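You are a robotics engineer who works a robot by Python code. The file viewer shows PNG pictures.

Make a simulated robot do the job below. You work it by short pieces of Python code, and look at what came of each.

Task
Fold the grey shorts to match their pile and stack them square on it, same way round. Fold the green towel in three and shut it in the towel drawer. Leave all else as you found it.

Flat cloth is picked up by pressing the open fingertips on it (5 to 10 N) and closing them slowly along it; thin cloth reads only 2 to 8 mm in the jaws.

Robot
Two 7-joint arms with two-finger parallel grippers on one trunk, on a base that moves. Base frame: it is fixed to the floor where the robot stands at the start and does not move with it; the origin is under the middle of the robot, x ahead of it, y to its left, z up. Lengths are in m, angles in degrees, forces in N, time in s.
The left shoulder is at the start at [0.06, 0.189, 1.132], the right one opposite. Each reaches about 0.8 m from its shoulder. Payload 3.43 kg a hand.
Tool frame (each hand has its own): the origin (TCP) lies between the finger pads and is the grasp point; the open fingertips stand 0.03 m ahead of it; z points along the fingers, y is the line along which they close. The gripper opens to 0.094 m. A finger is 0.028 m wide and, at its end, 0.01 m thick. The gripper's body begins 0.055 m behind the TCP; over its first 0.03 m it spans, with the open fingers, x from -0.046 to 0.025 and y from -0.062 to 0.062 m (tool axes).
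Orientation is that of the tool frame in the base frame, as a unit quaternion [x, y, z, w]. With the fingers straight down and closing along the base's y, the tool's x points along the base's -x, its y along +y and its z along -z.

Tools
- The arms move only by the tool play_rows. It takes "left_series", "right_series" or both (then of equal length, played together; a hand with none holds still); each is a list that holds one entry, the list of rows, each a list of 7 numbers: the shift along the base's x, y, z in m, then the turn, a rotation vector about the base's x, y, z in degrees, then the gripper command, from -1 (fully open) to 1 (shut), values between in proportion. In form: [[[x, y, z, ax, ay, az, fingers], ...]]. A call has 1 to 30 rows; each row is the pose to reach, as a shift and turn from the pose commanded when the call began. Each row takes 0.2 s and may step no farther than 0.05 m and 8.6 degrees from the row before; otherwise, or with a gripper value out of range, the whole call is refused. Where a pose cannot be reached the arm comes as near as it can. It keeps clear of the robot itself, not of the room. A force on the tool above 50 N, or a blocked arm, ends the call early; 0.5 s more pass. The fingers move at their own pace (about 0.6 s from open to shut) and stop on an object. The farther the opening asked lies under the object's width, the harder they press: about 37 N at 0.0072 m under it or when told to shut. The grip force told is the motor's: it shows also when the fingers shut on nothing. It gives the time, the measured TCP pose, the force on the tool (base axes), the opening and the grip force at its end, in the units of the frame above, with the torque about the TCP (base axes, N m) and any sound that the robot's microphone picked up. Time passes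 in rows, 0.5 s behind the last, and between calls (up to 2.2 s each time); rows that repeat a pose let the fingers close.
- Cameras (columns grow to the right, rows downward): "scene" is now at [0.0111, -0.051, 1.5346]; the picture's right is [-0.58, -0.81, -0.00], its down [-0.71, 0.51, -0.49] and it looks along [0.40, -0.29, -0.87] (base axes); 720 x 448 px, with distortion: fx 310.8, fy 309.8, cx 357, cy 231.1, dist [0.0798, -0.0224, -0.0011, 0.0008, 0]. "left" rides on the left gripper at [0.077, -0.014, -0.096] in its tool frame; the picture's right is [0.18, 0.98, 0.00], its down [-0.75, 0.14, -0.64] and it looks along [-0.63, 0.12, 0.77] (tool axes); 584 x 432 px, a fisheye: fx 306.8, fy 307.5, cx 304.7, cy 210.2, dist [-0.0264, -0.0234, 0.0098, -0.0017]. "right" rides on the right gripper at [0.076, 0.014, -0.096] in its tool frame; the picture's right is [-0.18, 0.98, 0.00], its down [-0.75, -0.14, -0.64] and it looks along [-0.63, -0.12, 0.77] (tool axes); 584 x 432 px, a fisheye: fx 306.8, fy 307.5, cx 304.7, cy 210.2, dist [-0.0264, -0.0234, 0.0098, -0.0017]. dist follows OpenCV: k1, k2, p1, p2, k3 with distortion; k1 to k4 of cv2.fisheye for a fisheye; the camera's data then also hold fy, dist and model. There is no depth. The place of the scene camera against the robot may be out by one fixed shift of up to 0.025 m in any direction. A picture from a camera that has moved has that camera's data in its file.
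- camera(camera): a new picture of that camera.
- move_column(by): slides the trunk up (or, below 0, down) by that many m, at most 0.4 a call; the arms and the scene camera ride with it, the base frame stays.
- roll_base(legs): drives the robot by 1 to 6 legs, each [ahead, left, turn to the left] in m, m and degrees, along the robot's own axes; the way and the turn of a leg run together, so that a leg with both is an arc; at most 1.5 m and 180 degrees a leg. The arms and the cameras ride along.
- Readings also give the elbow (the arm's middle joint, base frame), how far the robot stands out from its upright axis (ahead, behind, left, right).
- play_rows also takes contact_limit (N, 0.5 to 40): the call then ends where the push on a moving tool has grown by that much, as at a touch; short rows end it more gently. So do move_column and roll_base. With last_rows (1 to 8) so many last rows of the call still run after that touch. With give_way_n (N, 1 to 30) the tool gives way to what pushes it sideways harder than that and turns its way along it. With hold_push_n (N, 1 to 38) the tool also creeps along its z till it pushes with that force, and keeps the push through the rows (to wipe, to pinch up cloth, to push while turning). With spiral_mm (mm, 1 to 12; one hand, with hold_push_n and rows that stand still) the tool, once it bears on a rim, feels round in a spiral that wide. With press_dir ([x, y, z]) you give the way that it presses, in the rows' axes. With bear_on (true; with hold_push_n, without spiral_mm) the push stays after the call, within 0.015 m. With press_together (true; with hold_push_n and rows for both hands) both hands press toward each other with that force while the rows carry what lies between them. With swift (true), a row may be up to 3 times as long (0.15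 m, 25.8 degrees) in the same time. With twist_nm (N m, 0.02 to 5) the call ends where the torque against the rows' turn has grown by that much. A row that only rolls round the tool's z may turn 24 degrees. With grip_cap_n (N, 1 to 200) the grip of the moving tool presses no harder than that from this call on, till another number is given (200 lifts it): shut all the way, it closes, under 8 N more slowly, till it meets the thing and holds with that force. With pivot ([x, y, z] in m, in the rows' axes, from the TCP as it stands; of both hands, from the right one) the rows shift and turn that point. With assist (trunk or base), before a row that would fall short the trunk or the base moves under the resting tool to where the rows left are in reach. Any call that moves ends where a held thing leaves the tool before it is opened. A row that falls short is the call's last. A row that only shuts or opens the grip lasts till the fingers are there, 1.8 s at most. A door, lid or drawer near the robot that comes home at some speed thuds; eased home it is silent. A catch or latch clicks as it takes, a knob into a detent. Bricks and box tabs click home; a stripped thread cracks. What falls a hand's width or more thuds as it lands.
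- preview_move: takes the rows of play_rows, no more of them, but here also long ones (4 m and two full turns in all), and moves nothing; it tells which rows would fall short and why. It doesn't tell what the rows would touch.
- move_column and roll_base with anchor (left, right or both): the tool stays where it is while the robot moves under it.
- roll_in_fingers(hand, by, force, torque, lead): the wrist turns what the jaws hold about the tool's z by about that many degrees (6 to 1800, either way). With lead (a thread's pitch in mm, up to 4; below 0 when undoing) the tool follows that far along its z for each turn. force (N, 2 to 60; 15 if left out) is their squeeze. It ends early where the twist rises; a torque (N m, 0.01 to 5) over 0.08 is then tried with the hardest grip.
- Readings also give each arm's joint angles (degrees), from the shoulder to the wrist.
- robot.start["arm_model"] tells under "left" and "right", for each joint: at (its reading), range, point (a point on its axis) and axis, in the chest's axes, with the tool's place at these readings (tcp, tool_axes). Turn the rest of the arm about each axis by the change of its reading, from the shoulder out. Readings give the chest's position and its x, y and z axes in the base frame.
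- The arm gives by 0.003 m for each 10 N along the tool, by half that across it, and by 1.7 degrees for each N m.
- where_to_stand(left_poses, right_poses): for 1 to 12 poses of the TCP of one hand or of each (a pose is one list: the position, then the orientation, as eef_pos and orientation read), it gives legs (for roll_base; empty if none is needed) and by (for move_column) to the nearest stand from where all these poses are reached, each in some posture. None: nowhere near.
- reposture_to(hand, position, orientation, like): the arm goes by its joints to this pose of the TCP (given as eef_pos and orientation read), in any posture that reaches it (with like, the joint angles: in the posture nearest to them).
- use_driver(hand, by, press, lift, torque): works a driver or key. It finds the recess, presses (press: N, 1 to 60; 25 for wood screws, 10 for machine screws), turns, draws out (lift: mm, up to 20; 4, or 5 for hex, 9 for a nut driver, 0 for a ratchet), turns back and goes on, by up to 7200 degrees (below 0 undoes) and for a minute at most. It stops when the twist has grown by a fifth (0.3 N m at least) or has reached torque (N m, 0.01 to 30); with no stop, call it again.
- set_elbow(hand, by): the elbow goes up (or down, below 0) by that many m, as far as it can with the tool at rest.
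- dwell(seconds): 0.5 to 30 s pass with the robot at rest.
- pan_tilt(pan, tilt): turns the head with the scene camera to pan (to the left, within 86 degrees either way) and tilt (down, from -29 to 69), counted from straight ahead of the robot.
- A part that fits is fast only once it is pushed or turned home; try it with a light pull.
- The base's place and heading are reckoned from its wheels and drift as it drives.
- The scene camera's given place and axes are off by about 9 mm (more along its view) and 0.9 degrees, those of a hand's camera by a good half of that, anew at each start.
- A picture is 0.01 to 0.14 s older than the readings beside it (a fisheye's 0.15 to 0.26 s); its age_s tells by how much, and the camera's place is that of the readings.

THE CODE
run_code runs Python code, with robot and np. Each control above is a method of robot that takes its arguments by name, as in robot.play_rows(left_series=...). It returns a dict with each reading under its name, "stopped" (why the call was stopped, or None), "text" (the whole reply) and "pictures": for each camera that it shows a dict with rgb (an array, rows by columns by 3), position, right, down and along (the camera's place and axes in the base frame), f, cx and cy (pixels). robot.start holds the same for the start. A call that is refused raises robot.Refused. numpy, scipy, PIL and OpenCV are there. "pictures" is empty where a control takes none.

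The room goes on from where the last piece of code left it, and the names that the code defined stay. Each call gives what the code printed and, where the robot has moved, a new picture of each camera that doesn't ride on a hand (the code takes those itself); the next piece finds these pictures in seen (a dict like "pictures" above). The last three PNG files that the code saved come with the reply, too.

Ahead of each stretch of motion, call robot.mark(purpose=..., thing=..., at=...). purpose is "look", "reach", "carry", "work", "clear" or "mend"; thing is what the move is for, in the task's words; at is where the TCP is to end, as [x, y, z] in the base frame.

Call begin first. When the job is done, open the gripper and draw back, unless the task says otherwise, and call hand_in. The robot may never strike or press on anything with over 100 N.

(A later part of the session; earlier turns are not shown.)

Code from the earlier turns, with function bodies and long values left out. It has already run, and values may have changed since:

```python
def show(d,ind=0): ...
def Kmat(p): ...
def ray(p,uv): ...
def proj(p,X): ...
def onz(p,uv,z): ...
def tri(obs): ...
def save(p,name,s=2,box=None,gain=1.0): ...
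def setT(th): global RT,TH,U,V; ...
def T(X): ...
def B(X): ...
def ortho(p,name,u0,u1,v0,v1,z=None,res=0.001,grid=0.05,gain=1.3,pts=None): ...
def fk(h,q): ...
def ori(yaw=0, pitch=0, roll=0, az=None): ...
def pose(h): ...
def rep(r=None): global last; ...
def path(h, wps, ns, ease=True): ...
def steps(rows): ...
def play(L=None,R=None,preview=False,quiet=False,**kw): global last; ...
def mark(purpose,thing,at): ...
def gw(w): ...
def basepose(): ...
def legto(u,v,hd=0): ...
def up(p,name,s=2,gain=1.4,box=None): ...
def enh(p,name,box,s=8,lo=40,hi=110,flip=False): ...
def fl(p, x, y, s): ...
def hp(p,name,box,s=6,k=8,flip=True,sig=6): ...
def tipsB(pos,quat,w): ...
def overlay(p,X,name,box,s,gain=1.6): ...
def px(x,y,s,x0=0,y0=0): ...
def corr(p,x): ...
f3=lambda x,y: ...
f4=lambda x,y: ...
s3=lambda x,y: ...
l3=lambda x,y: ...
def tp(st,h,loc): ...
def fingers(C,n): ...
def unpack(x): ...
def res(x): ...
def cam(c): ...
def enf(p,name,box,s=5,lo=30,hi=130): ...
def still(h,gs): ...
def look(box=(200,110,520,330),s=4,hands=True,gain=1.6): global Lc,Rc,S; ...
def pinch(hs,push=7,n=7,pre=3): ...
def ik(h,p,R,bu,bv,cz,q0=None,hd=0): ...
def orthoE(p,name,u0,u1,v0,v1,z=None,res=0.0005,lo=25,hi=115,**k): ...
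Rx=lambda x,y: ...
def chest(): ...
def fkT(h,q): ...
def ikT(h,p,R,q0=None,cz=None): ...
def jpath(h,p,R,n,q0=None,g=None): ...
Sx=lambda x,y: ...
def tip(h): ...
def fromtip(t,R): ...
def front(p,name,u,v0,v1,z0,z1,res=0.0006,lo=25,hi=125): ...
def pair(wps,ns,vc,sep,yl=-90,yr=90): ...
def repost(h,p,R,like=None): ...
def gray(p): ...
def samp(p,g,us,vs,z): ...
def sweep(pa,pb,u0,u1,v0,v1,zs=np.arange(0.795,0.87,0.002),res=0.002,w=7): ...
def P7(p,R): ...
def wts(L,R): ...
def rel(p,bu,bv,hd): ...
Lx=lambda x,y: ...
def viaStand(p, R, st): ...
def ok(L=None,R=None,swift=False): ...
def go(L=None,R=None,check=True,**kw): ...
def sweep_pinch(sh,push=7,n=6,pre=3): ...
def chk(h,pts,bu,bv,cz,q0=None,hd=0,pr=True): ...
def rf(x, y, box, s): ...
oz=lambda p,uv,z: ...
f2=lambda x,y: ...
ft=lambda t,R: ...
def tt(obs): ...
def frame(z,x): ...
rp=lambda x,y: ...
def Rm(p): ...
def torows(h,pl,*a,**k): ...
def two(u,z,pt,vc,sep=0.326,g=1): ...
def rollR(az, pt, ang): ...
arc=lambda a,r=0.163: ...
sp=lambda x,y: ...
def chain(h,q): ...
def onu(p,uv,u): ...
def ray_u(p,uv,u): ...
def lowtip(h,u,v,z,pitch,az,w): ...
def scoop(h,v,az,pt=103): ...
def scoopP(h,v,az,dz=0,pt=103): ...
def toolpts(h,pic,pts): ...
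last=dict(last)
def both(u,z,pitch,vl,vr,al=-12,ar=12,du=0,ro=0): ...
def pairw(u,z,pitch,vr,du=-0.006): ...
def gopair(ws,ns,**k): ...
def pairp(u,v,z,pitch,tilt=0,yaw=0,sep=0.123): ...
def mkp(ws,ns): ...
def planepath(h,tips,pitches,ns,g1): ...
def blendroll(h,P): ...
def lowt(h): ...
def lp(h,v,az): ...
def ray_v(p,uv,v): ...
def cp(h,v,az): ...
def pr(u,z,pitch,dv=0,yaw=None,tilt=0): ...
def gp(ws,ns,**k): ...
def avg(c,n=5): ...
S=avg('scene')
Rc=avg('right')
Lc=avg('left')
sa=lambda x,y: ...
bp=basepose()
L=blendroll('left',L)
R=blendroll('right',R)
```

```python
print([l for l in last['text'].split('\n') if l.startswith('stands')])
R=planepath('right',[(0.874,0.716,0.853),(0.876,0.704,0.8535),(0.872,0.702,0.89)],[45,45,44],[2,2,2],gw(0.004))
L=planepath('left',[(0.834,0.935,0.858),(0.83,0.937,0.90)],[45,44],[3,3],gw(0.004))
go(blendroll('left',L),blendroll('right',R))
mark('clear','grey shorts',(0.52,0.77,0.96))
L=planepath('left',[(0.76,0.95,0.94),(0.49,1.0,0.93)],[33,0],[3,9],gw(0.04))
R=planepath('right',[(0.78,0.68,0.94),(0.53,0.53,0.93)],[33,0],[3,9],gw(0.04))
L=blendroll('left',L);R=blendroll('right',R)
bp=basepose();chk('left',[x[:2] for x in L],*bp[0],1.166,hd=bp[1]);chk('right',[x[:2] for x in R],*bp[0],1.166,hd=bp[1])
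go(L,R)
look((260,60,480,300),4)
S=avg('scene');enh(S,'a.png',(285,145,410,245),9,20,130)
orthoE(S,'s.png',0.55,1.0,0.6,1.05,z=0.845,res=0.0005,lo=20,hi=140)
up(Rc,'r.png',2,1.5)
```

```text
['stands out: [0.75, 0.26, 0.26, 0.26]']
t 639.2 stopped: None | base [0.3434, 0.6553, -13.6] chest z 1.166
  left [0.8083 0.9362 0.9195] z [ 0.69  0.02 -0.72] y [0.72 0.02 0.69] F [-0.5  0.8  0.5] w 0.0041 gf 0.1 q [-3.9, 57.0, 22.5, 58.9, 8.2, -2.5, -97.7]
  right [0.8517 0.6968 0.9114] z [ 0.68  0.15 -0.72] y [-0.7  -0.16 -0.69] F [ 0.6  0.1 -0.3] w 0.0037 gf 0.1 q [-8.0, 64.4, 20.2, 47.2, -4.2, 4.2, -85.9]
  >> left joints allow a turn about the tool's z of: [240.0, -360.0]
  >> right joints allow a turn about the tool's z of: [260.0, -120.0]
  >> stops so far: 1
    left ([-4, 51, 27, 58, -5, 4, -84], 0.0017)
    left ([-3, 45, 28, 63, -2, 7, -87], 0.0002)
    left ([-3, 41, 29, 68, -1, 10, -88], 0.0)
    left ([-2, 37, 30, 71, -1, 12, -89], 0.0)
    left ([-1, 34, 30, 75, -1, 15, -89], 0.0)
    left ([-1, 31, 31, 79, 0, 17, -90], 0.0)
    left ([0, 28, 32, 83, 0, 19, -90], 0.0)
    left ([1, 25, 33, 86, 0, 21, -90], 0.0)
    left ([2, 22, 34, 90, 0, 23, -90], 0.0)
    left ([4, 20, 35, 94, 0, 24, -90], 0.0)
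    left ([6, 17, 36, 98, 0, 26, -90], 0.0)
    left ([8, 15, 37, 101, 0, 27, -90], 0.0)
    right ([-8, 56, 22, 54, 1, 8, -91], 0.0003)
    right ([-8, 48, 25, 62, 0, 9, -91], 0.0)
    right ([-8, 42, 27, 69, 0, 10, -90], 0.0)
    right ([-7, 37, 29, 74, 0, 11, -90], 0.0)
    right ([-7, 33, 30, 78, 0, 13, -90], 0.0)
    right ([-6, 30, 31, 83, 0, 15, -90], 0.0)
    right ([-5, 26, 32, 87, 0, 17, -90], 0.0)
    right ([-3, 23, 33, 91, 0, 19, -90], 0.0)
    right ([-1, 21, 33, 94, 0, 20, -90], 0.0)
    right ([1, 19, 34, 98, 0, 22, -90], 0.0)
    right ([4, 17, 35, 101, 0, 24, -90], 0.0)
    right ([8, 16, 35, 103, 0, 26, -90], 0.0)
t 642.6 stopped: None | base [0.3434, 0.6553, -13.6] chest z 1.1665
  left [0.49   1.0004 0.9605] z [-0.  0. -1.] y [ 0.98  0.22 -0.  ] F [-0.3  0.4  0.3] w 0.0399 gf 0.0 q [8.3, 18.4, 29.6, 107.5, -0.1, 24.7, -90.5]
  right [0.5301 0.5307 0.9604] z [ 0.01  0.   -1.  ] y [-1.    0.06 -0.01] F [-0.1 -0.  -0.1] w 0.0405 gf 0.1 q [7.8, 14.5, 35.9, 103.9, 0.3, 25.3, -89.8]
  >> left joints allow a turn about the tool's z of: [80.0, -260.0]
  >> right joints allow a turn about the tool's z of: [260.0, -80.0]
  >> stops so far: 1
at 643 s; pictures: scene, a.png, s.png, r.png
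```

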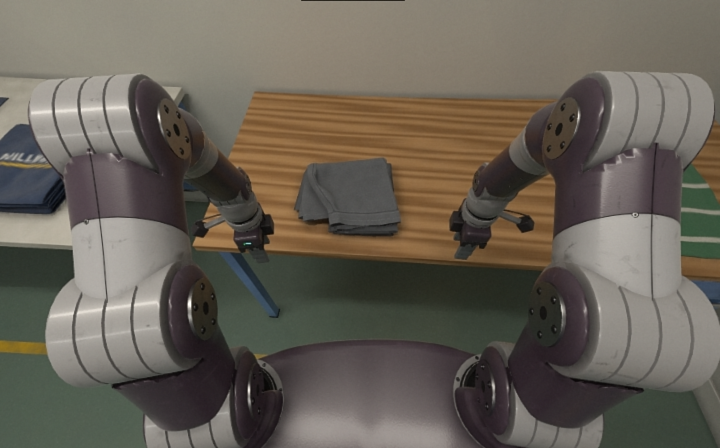

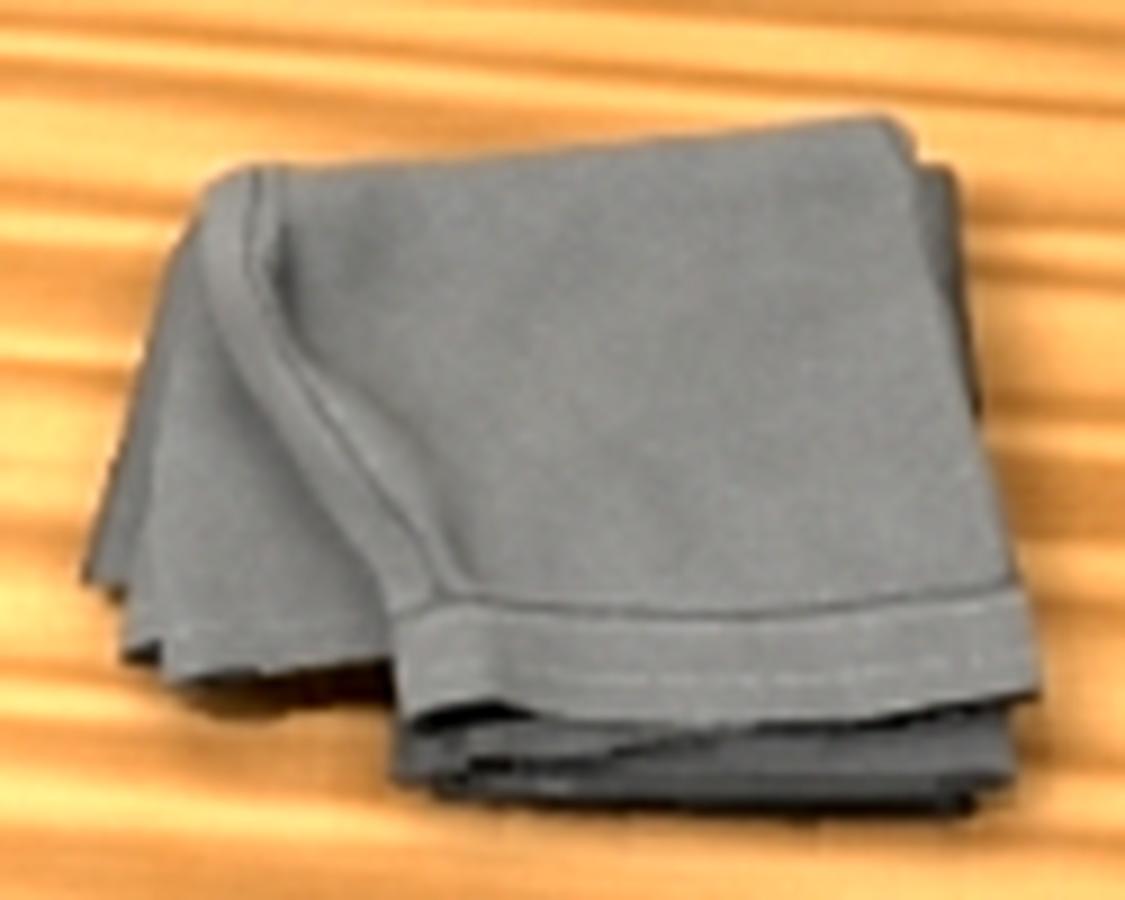

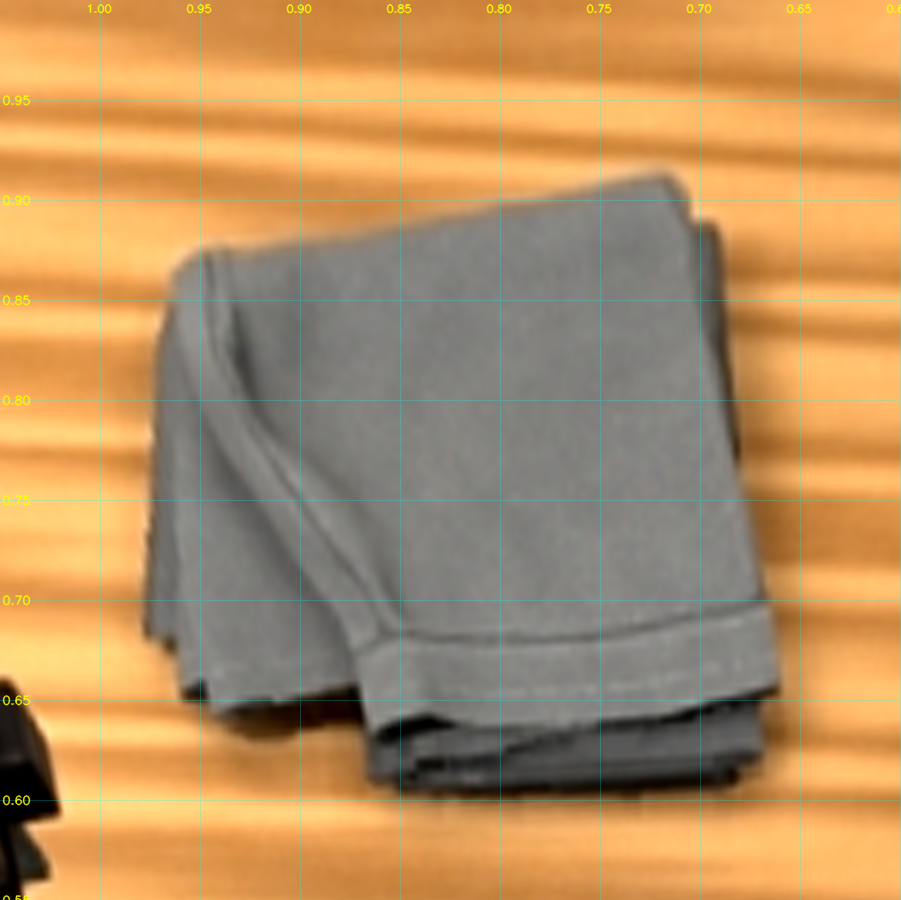

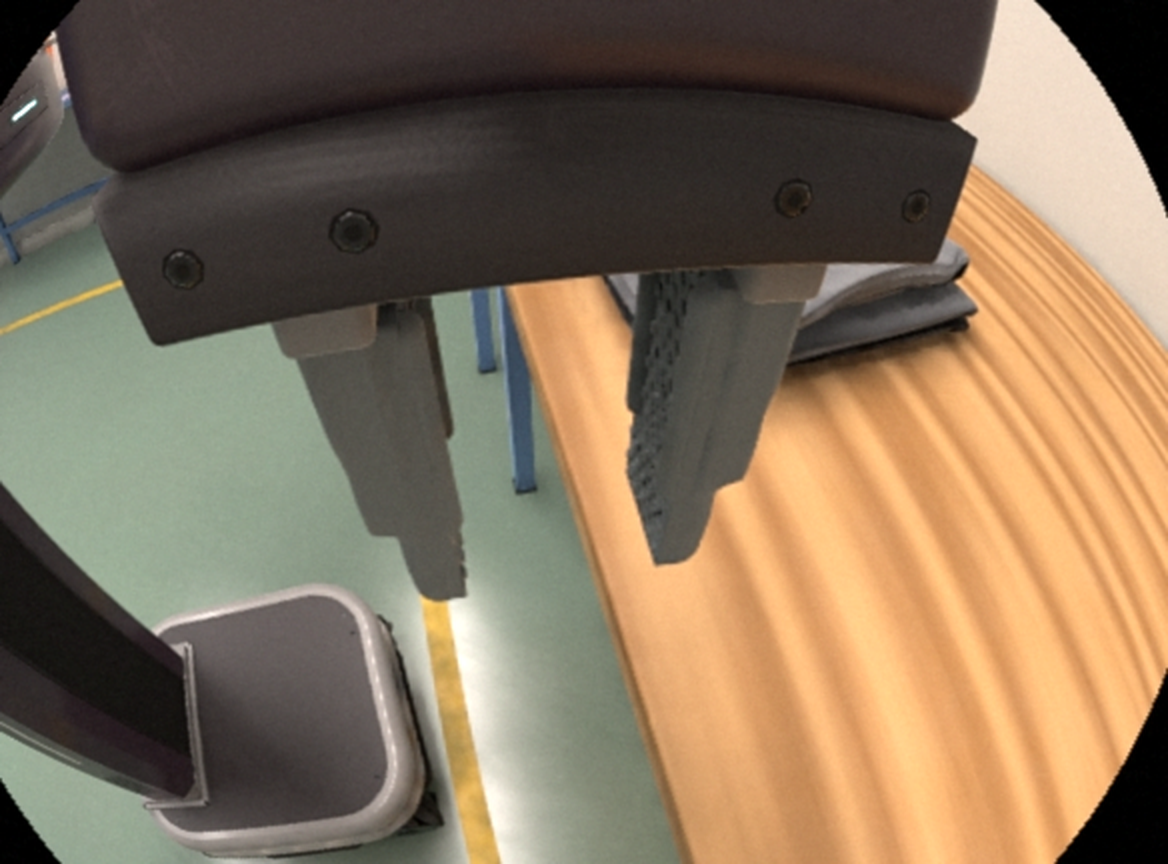

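```python
Sdone=S
mark('reach','green towel',(0.62,-0.125,0.96))
rep(robot.roll_base(legs=[legto(0.245,-0.125,0)]))
print(basepose())
look((200,60,520,400),3)
S=avg('scene');orthoE(S,'s.png',0.45,1.15,-0.42,0.16,z=0.805,res=0.0007,lo=10,hi=200)
```

```text
t 647.2 stopped: None | base [0.184, -0.1915, -19.6] chest z 1.1664
  left [0.6318 0.1059 0.9602] z [-0. -0. -1.] y [ 0.99  0.11 -0.  ] F [-0.5  0.9  0.1] w 0.0399 gf 0.1 q [8.3, 18.4, 29.6, 107.5, -0.1, 24.7, -90.5]
  right [ 0.6225 -0.3654  0.9603] z [ 0.01  0.   -1.  ] y [-0.99  0.16 -0.01] F [-0.1  0.1  0.1] w 0.0405 gf 0.1 q [7.9, 14.5, 35.9, 103.9, 0.3, 25.2, -89.8]
  >> stops so far: 1
(array([ 0.2355, -0.1228]), np.float64(-1.0))
at 647 s; pictures: scene, l.png, r.png, s.png
```

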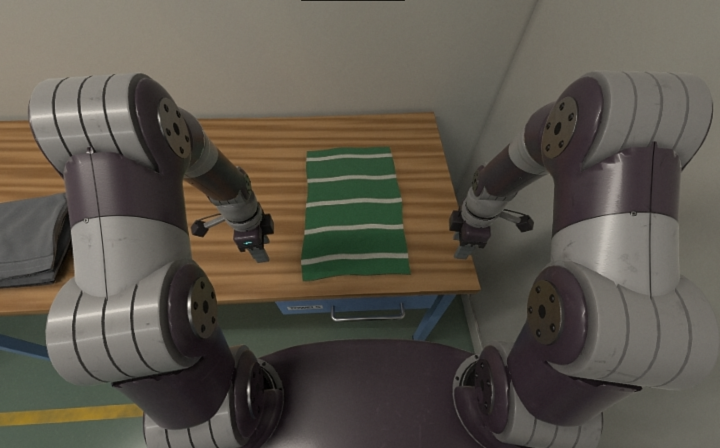

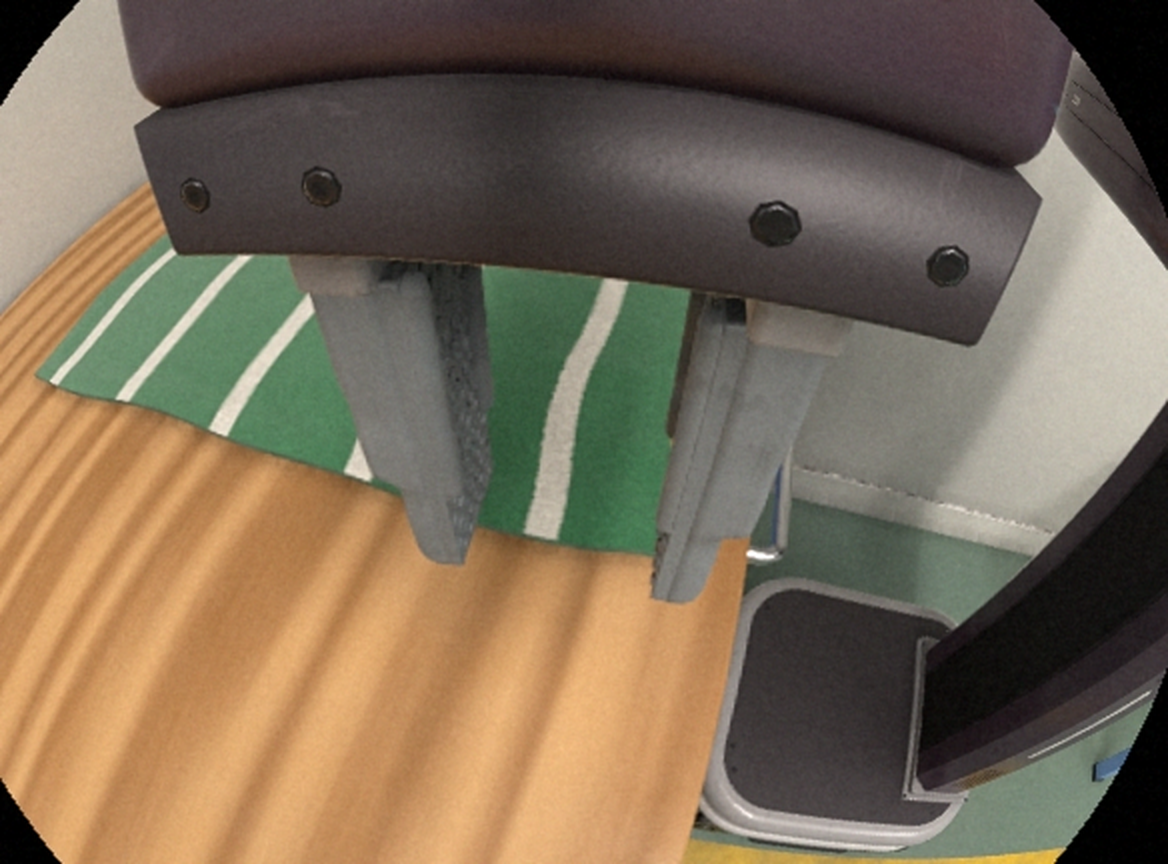

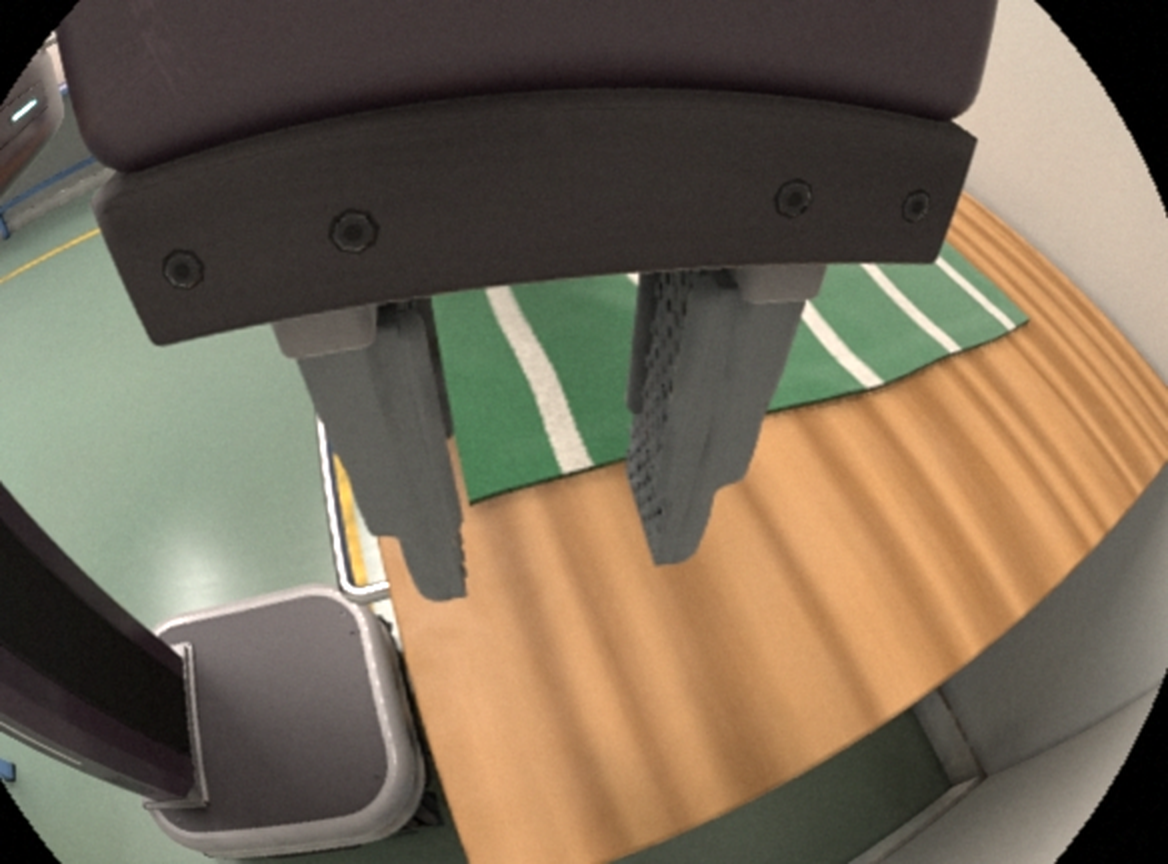

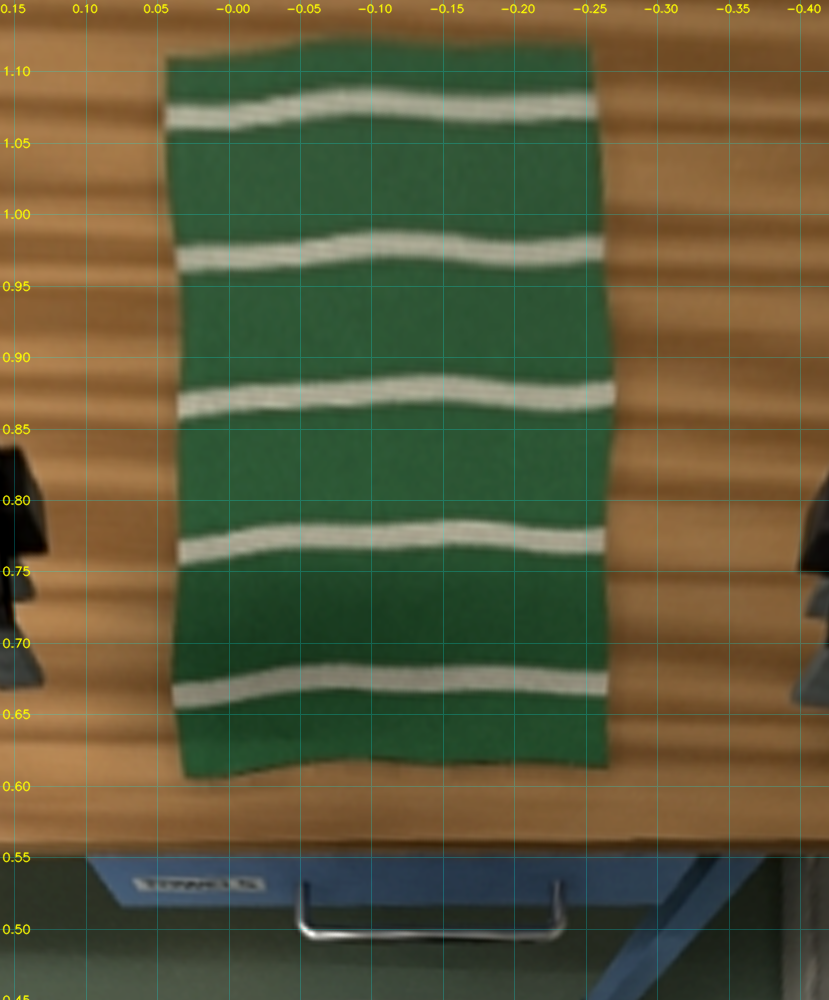

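```python
print(oz(Rc,f2(471,500),0.806),oz(Rc,f2(1029,321),0.806),oz(Lc,f2(37,375),0.806),oz(Rc,f2(400,640),0.803),oz(Lc,f2(745,580),0.803))
mark('reach','green towel',(0.638,-0.117,0.85))
L=path('left',[((0.636,0.03,0.91),ori(-90,0),gw(0.042)),((0.636,0.006,0.852),ori(-90,0),gw(0.042))],[3,2])
R=path('right',[((0.64,-0.27,0.91),ori(90,0),gw(0.042)),((0.642,-0.241,0.852),ori(90,0),gw(0.042))],[3,2])
go(L,R)
look((200,60,520,400),3)
```

```text
[0.617, -0.263, 0.806] [1.121, -0.252, 0.806] [1.107, 0.043, 0.806] [0.566, -0.324, 0.803] [0.564, 0.031, 0.803]
t 649.5 stopped: None | base [0.184, -0.1913, -19.6] chest z 1.1664
  left [0.6371 0.0051 0.8521] z [-0.  0. -1.] y [ 1.  0. -0.] F [-0.5  0.7  0.3] w 0.043 gf 0.0 q [-8.7, 35.2, 35.7, 97.3, -0.6, 11.9, -79.4]
  right [ 0.6435 -0.2422  0.8508] z [-0. -0. -1.] y [-1.  0.  0.] F [-0.1  0.1  0. ] w 0.0405 gf 0.1 q [-12.8, 34.2, 39.8, 90.3, -0.4, 15.6, -77.8]
  >> left joints allow a turn about the tool's z of: [90.0, -250.0]
  >> right joints allow a turn about the tool's z of: [250.0, -90.0]
  >> stops so far: 1
at 650 s; pictures: scene, s.png, l.png, r.png
```

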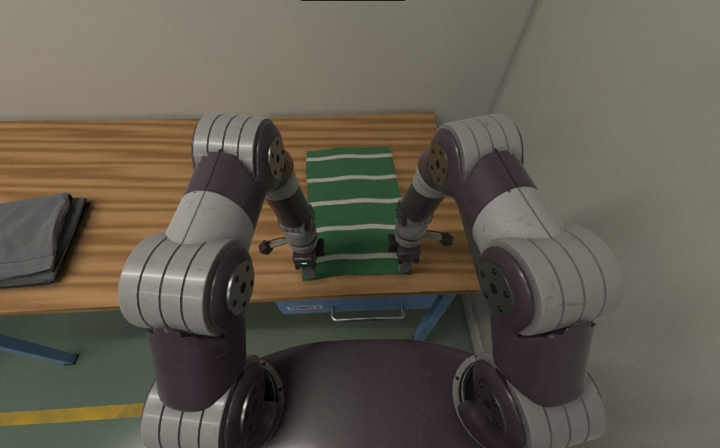

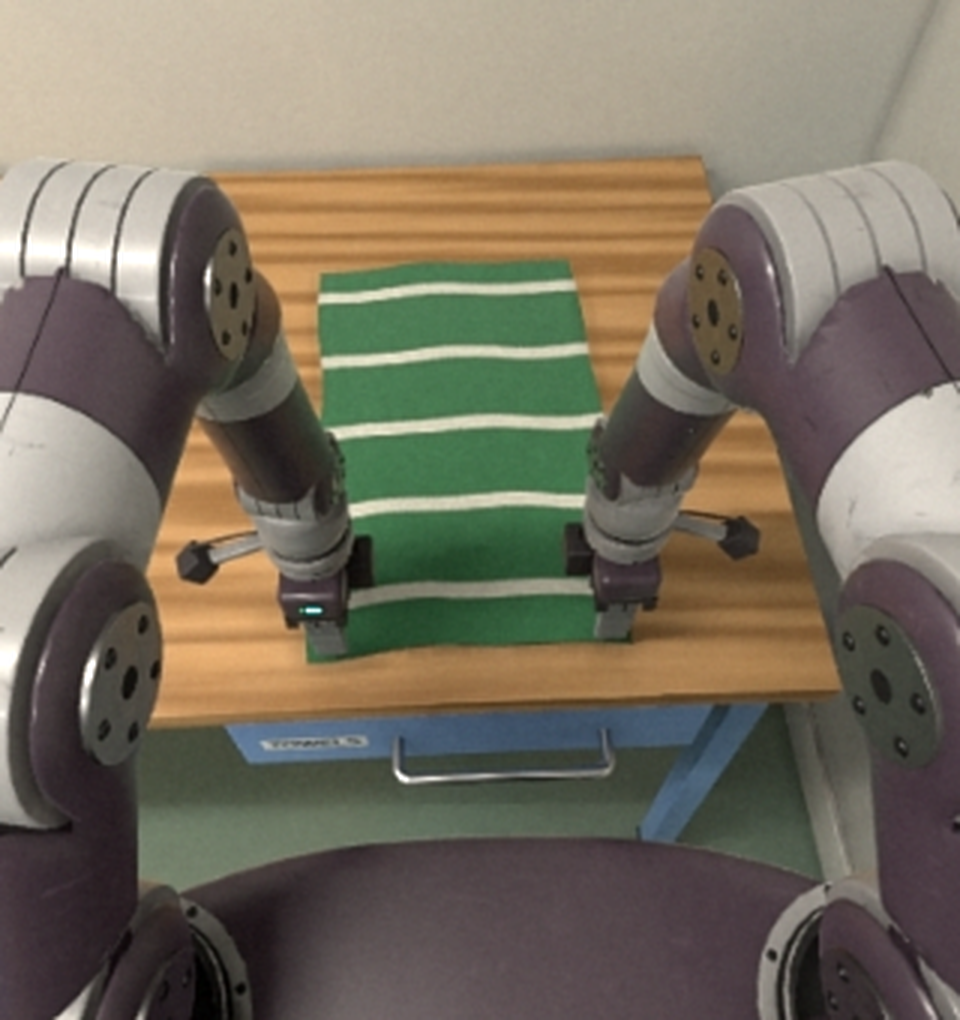

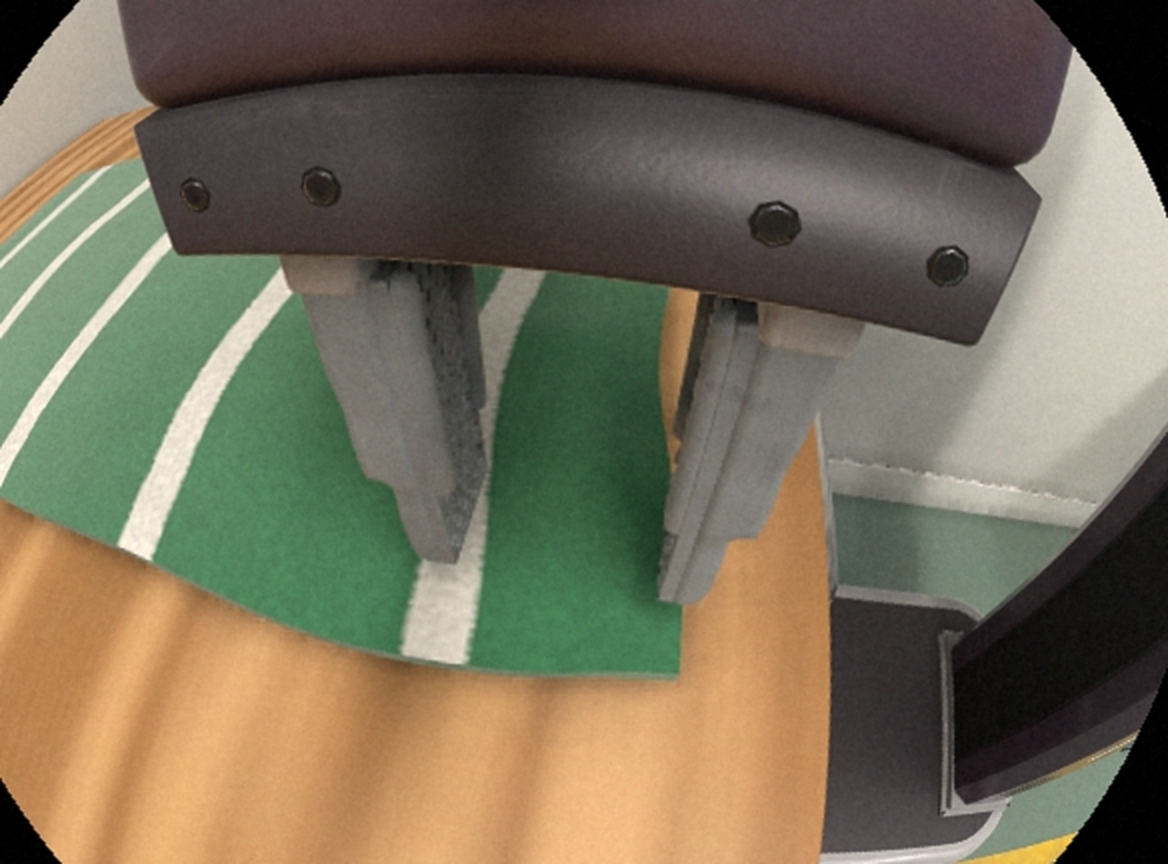

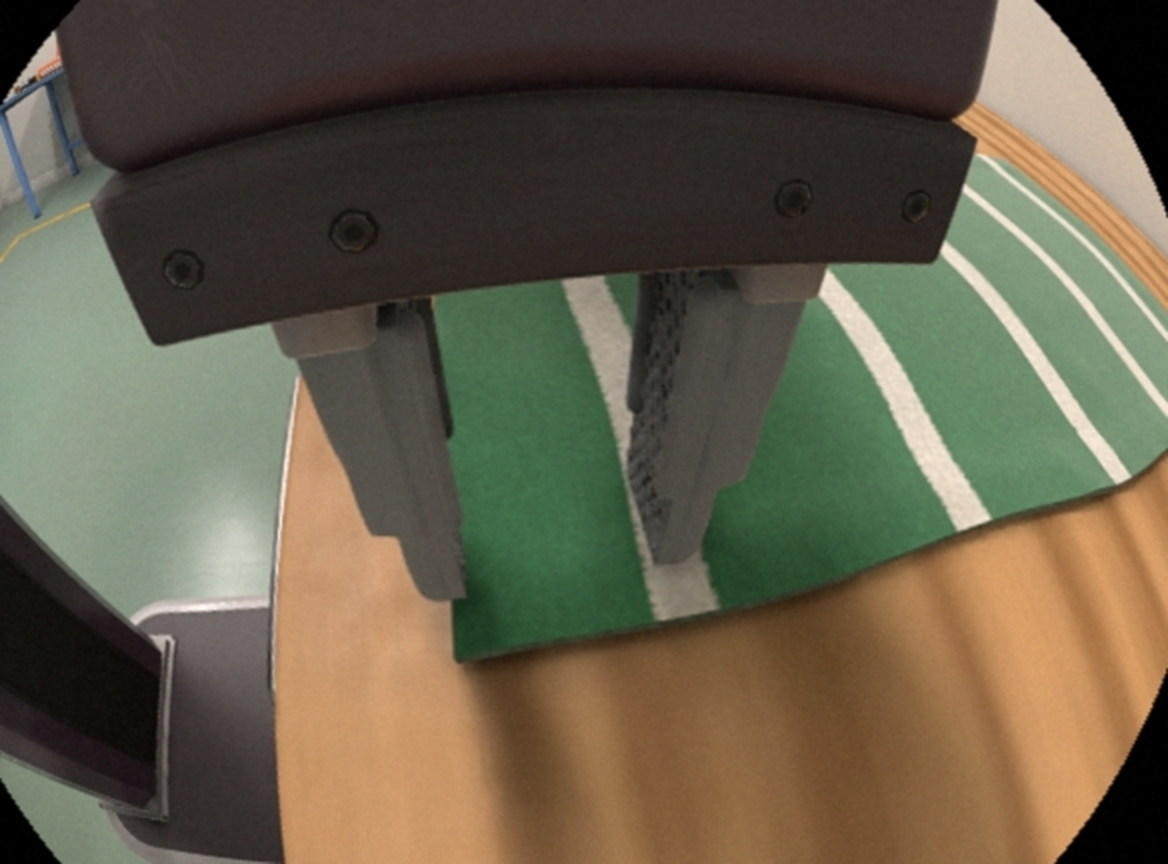

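```python
print(oz(Lc,f2(679,675),0.806),oz(Lc,f2(682,605),0.806),oz(Rc,f2(456,657),0.806),oz(Rc,f2(452,602),0.806))
mark('work','green towel',(0.64,-0.117,0.834))
L=path('left',[((0.637,0.006,0.841),)],[1]);R=path('right',[((0.645,-0.241,0.841),)],[1])
go(L,R,quiet=True)
pinch(['left','right'],7,7,3)
look((200,60,520,400),3)
```

```text
[0.605, 0.029, 0.806] [0.606, 0.01, 0.806] [0.616, -0.264, 0.806] [0.616, -0.249, 0.806]
t 658.7 stopped: None | base [0.184, -0.1913, -19.6] chest z 1.1664
  left [0.6371 0.006  0.8349] z [ 0.  0. -1.] y [1. 0. 0.] F [-0.6  0.8  6.8] w 0.0061 gf 6.8 q [-8.5, 38.1, 36.4, 95.4, -0.1, 9.9, -80.0]
  right [ 0.6444 -0.2406  0.8348] z [ 0.01  0.   -1.  ] y [-1.   -0.   -0.01] F [-0.9 -0.1  6.8] w 0.006 gf 6.5 q [-12.9, 37.2, 40.3, 88.2, 0.0, 14.0, -78.2]
  >> left joints allow a turn about the tool's z of: [90.0, -250.0]
  >> right joints allow a turn about the tool's z of: [250.0, -90.0]
  >> stops so far: 1
at 659 s; pictures: scene, s.png, l.png, r.png
```

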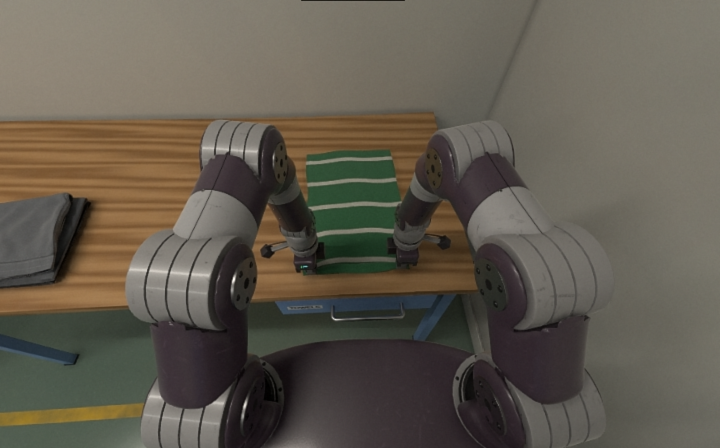

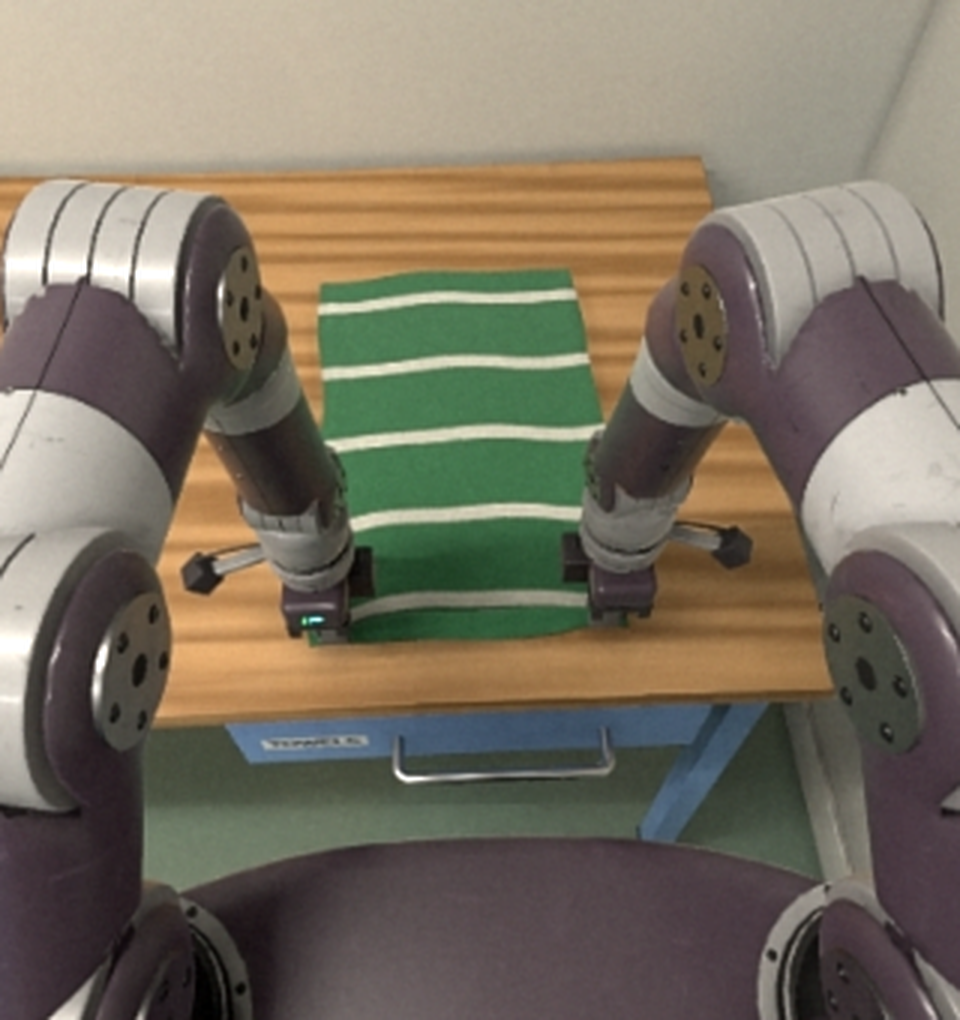

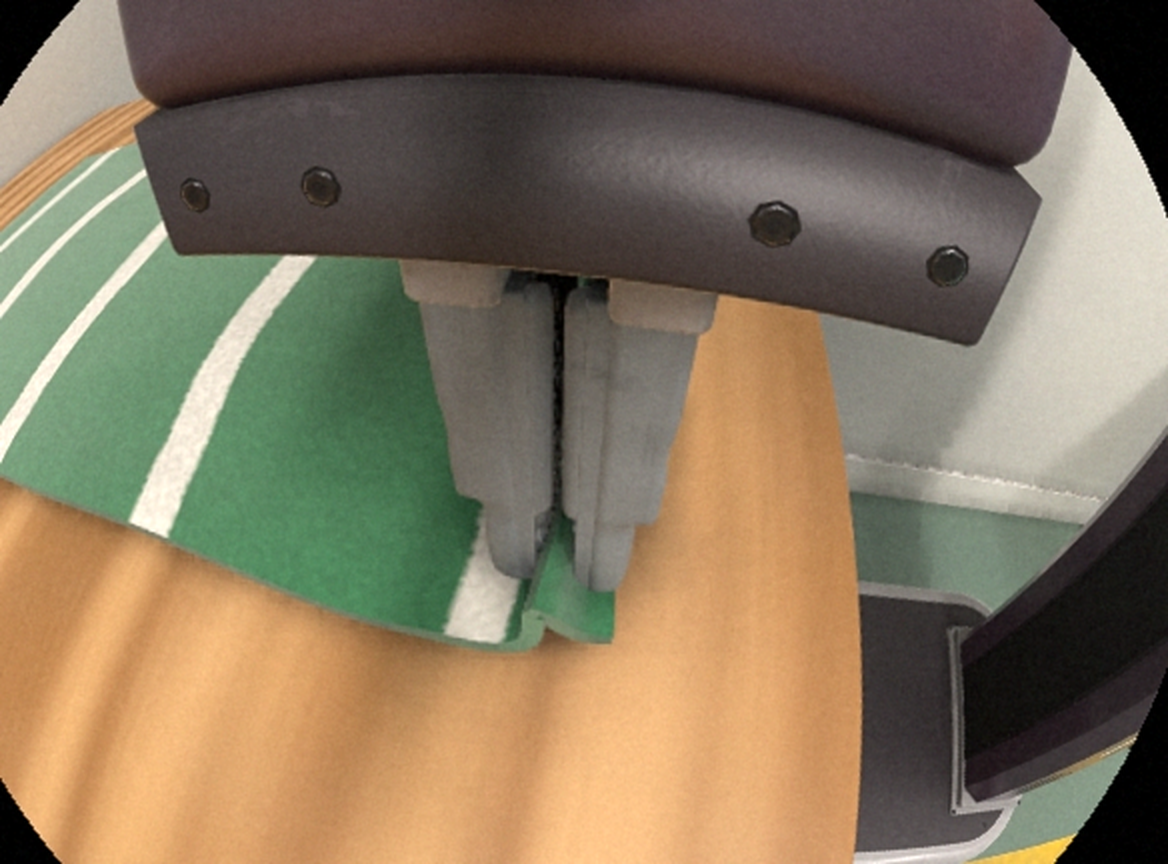

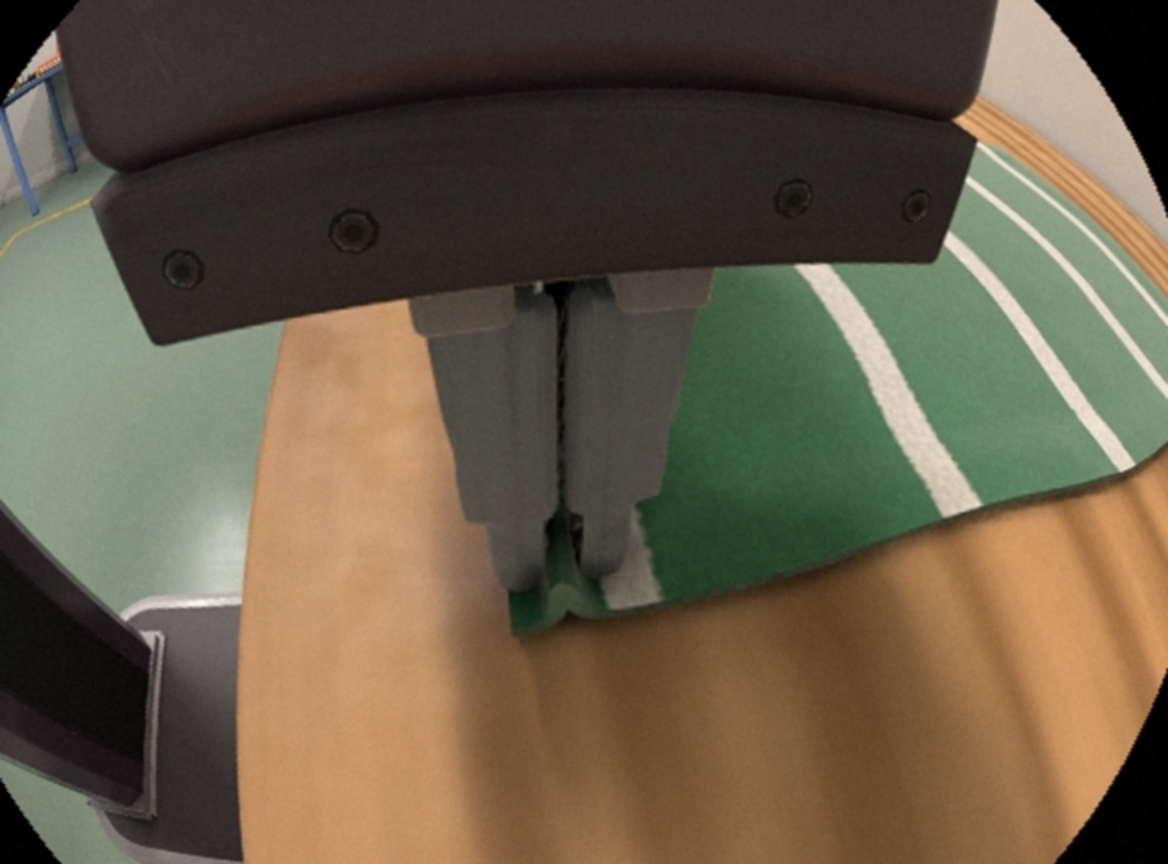

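```python
mark('work','green towel',(0.515,-0.117,0.99))
def tw(u,z,pitch=0,dv=0,du=0.007,g=1):
    RL=ori(-90,pitch,az=0);RR=ori(90,pitch,az=0)
    return (ft((u,0.007+dv,z),RL),RL,g),(ft((u+du,-0.242+dv,z),RR),RR,g)
def gt(ws,ns,**k):
    W=[tw(*w) for w in ws]
    return go(path('left',[w[0] for w in W],ns),path('right',[w[1] for w in W],ns),**k)
gt([(0.60,0.835),(0.535,0.89),(0.512,0.96)],[3,4,4])
look((200,60,520,400),3)
S=avg('scene');orthoE(S,'s.png',0.45,1.15,-0.42,0.16,z=0.805,res=0.0007,lo=10,hi=200)
```

```text
t 661.4 stopped: None | base [0.184, -0.1913, -19.6] chest z 1.1664
  left [0.511  0.0065 0.9873] z [-0.01 -0.   -1.  ] y [ 1.   -0.01 -0.01] F [ 0.1 -1.2  0.2] w 0.006 gf 5.6 q [-13.5, -0.9, 32.7, 131.7, 0.9, 16.7, -76.5]
  right [ 0.5172 -0.2426  0.9871] z [-0.  0. -1.] y [-1.  0.  0.] F [-0.   2.  -0.6] w 0.0058 gf 6.0 q [-18.5, -2.5, 37.6, 125.0, 0.7, 19.9, -73.2]
  >> left joints allow a turn about the tool's z of: [90.0, -240.0]
  >> right joints allow a turn about the tool's z of: [240.0, -100.0]
  >> stops so far: 1
at 662 s; pictures: scene, l.png, r.png, s.png
```

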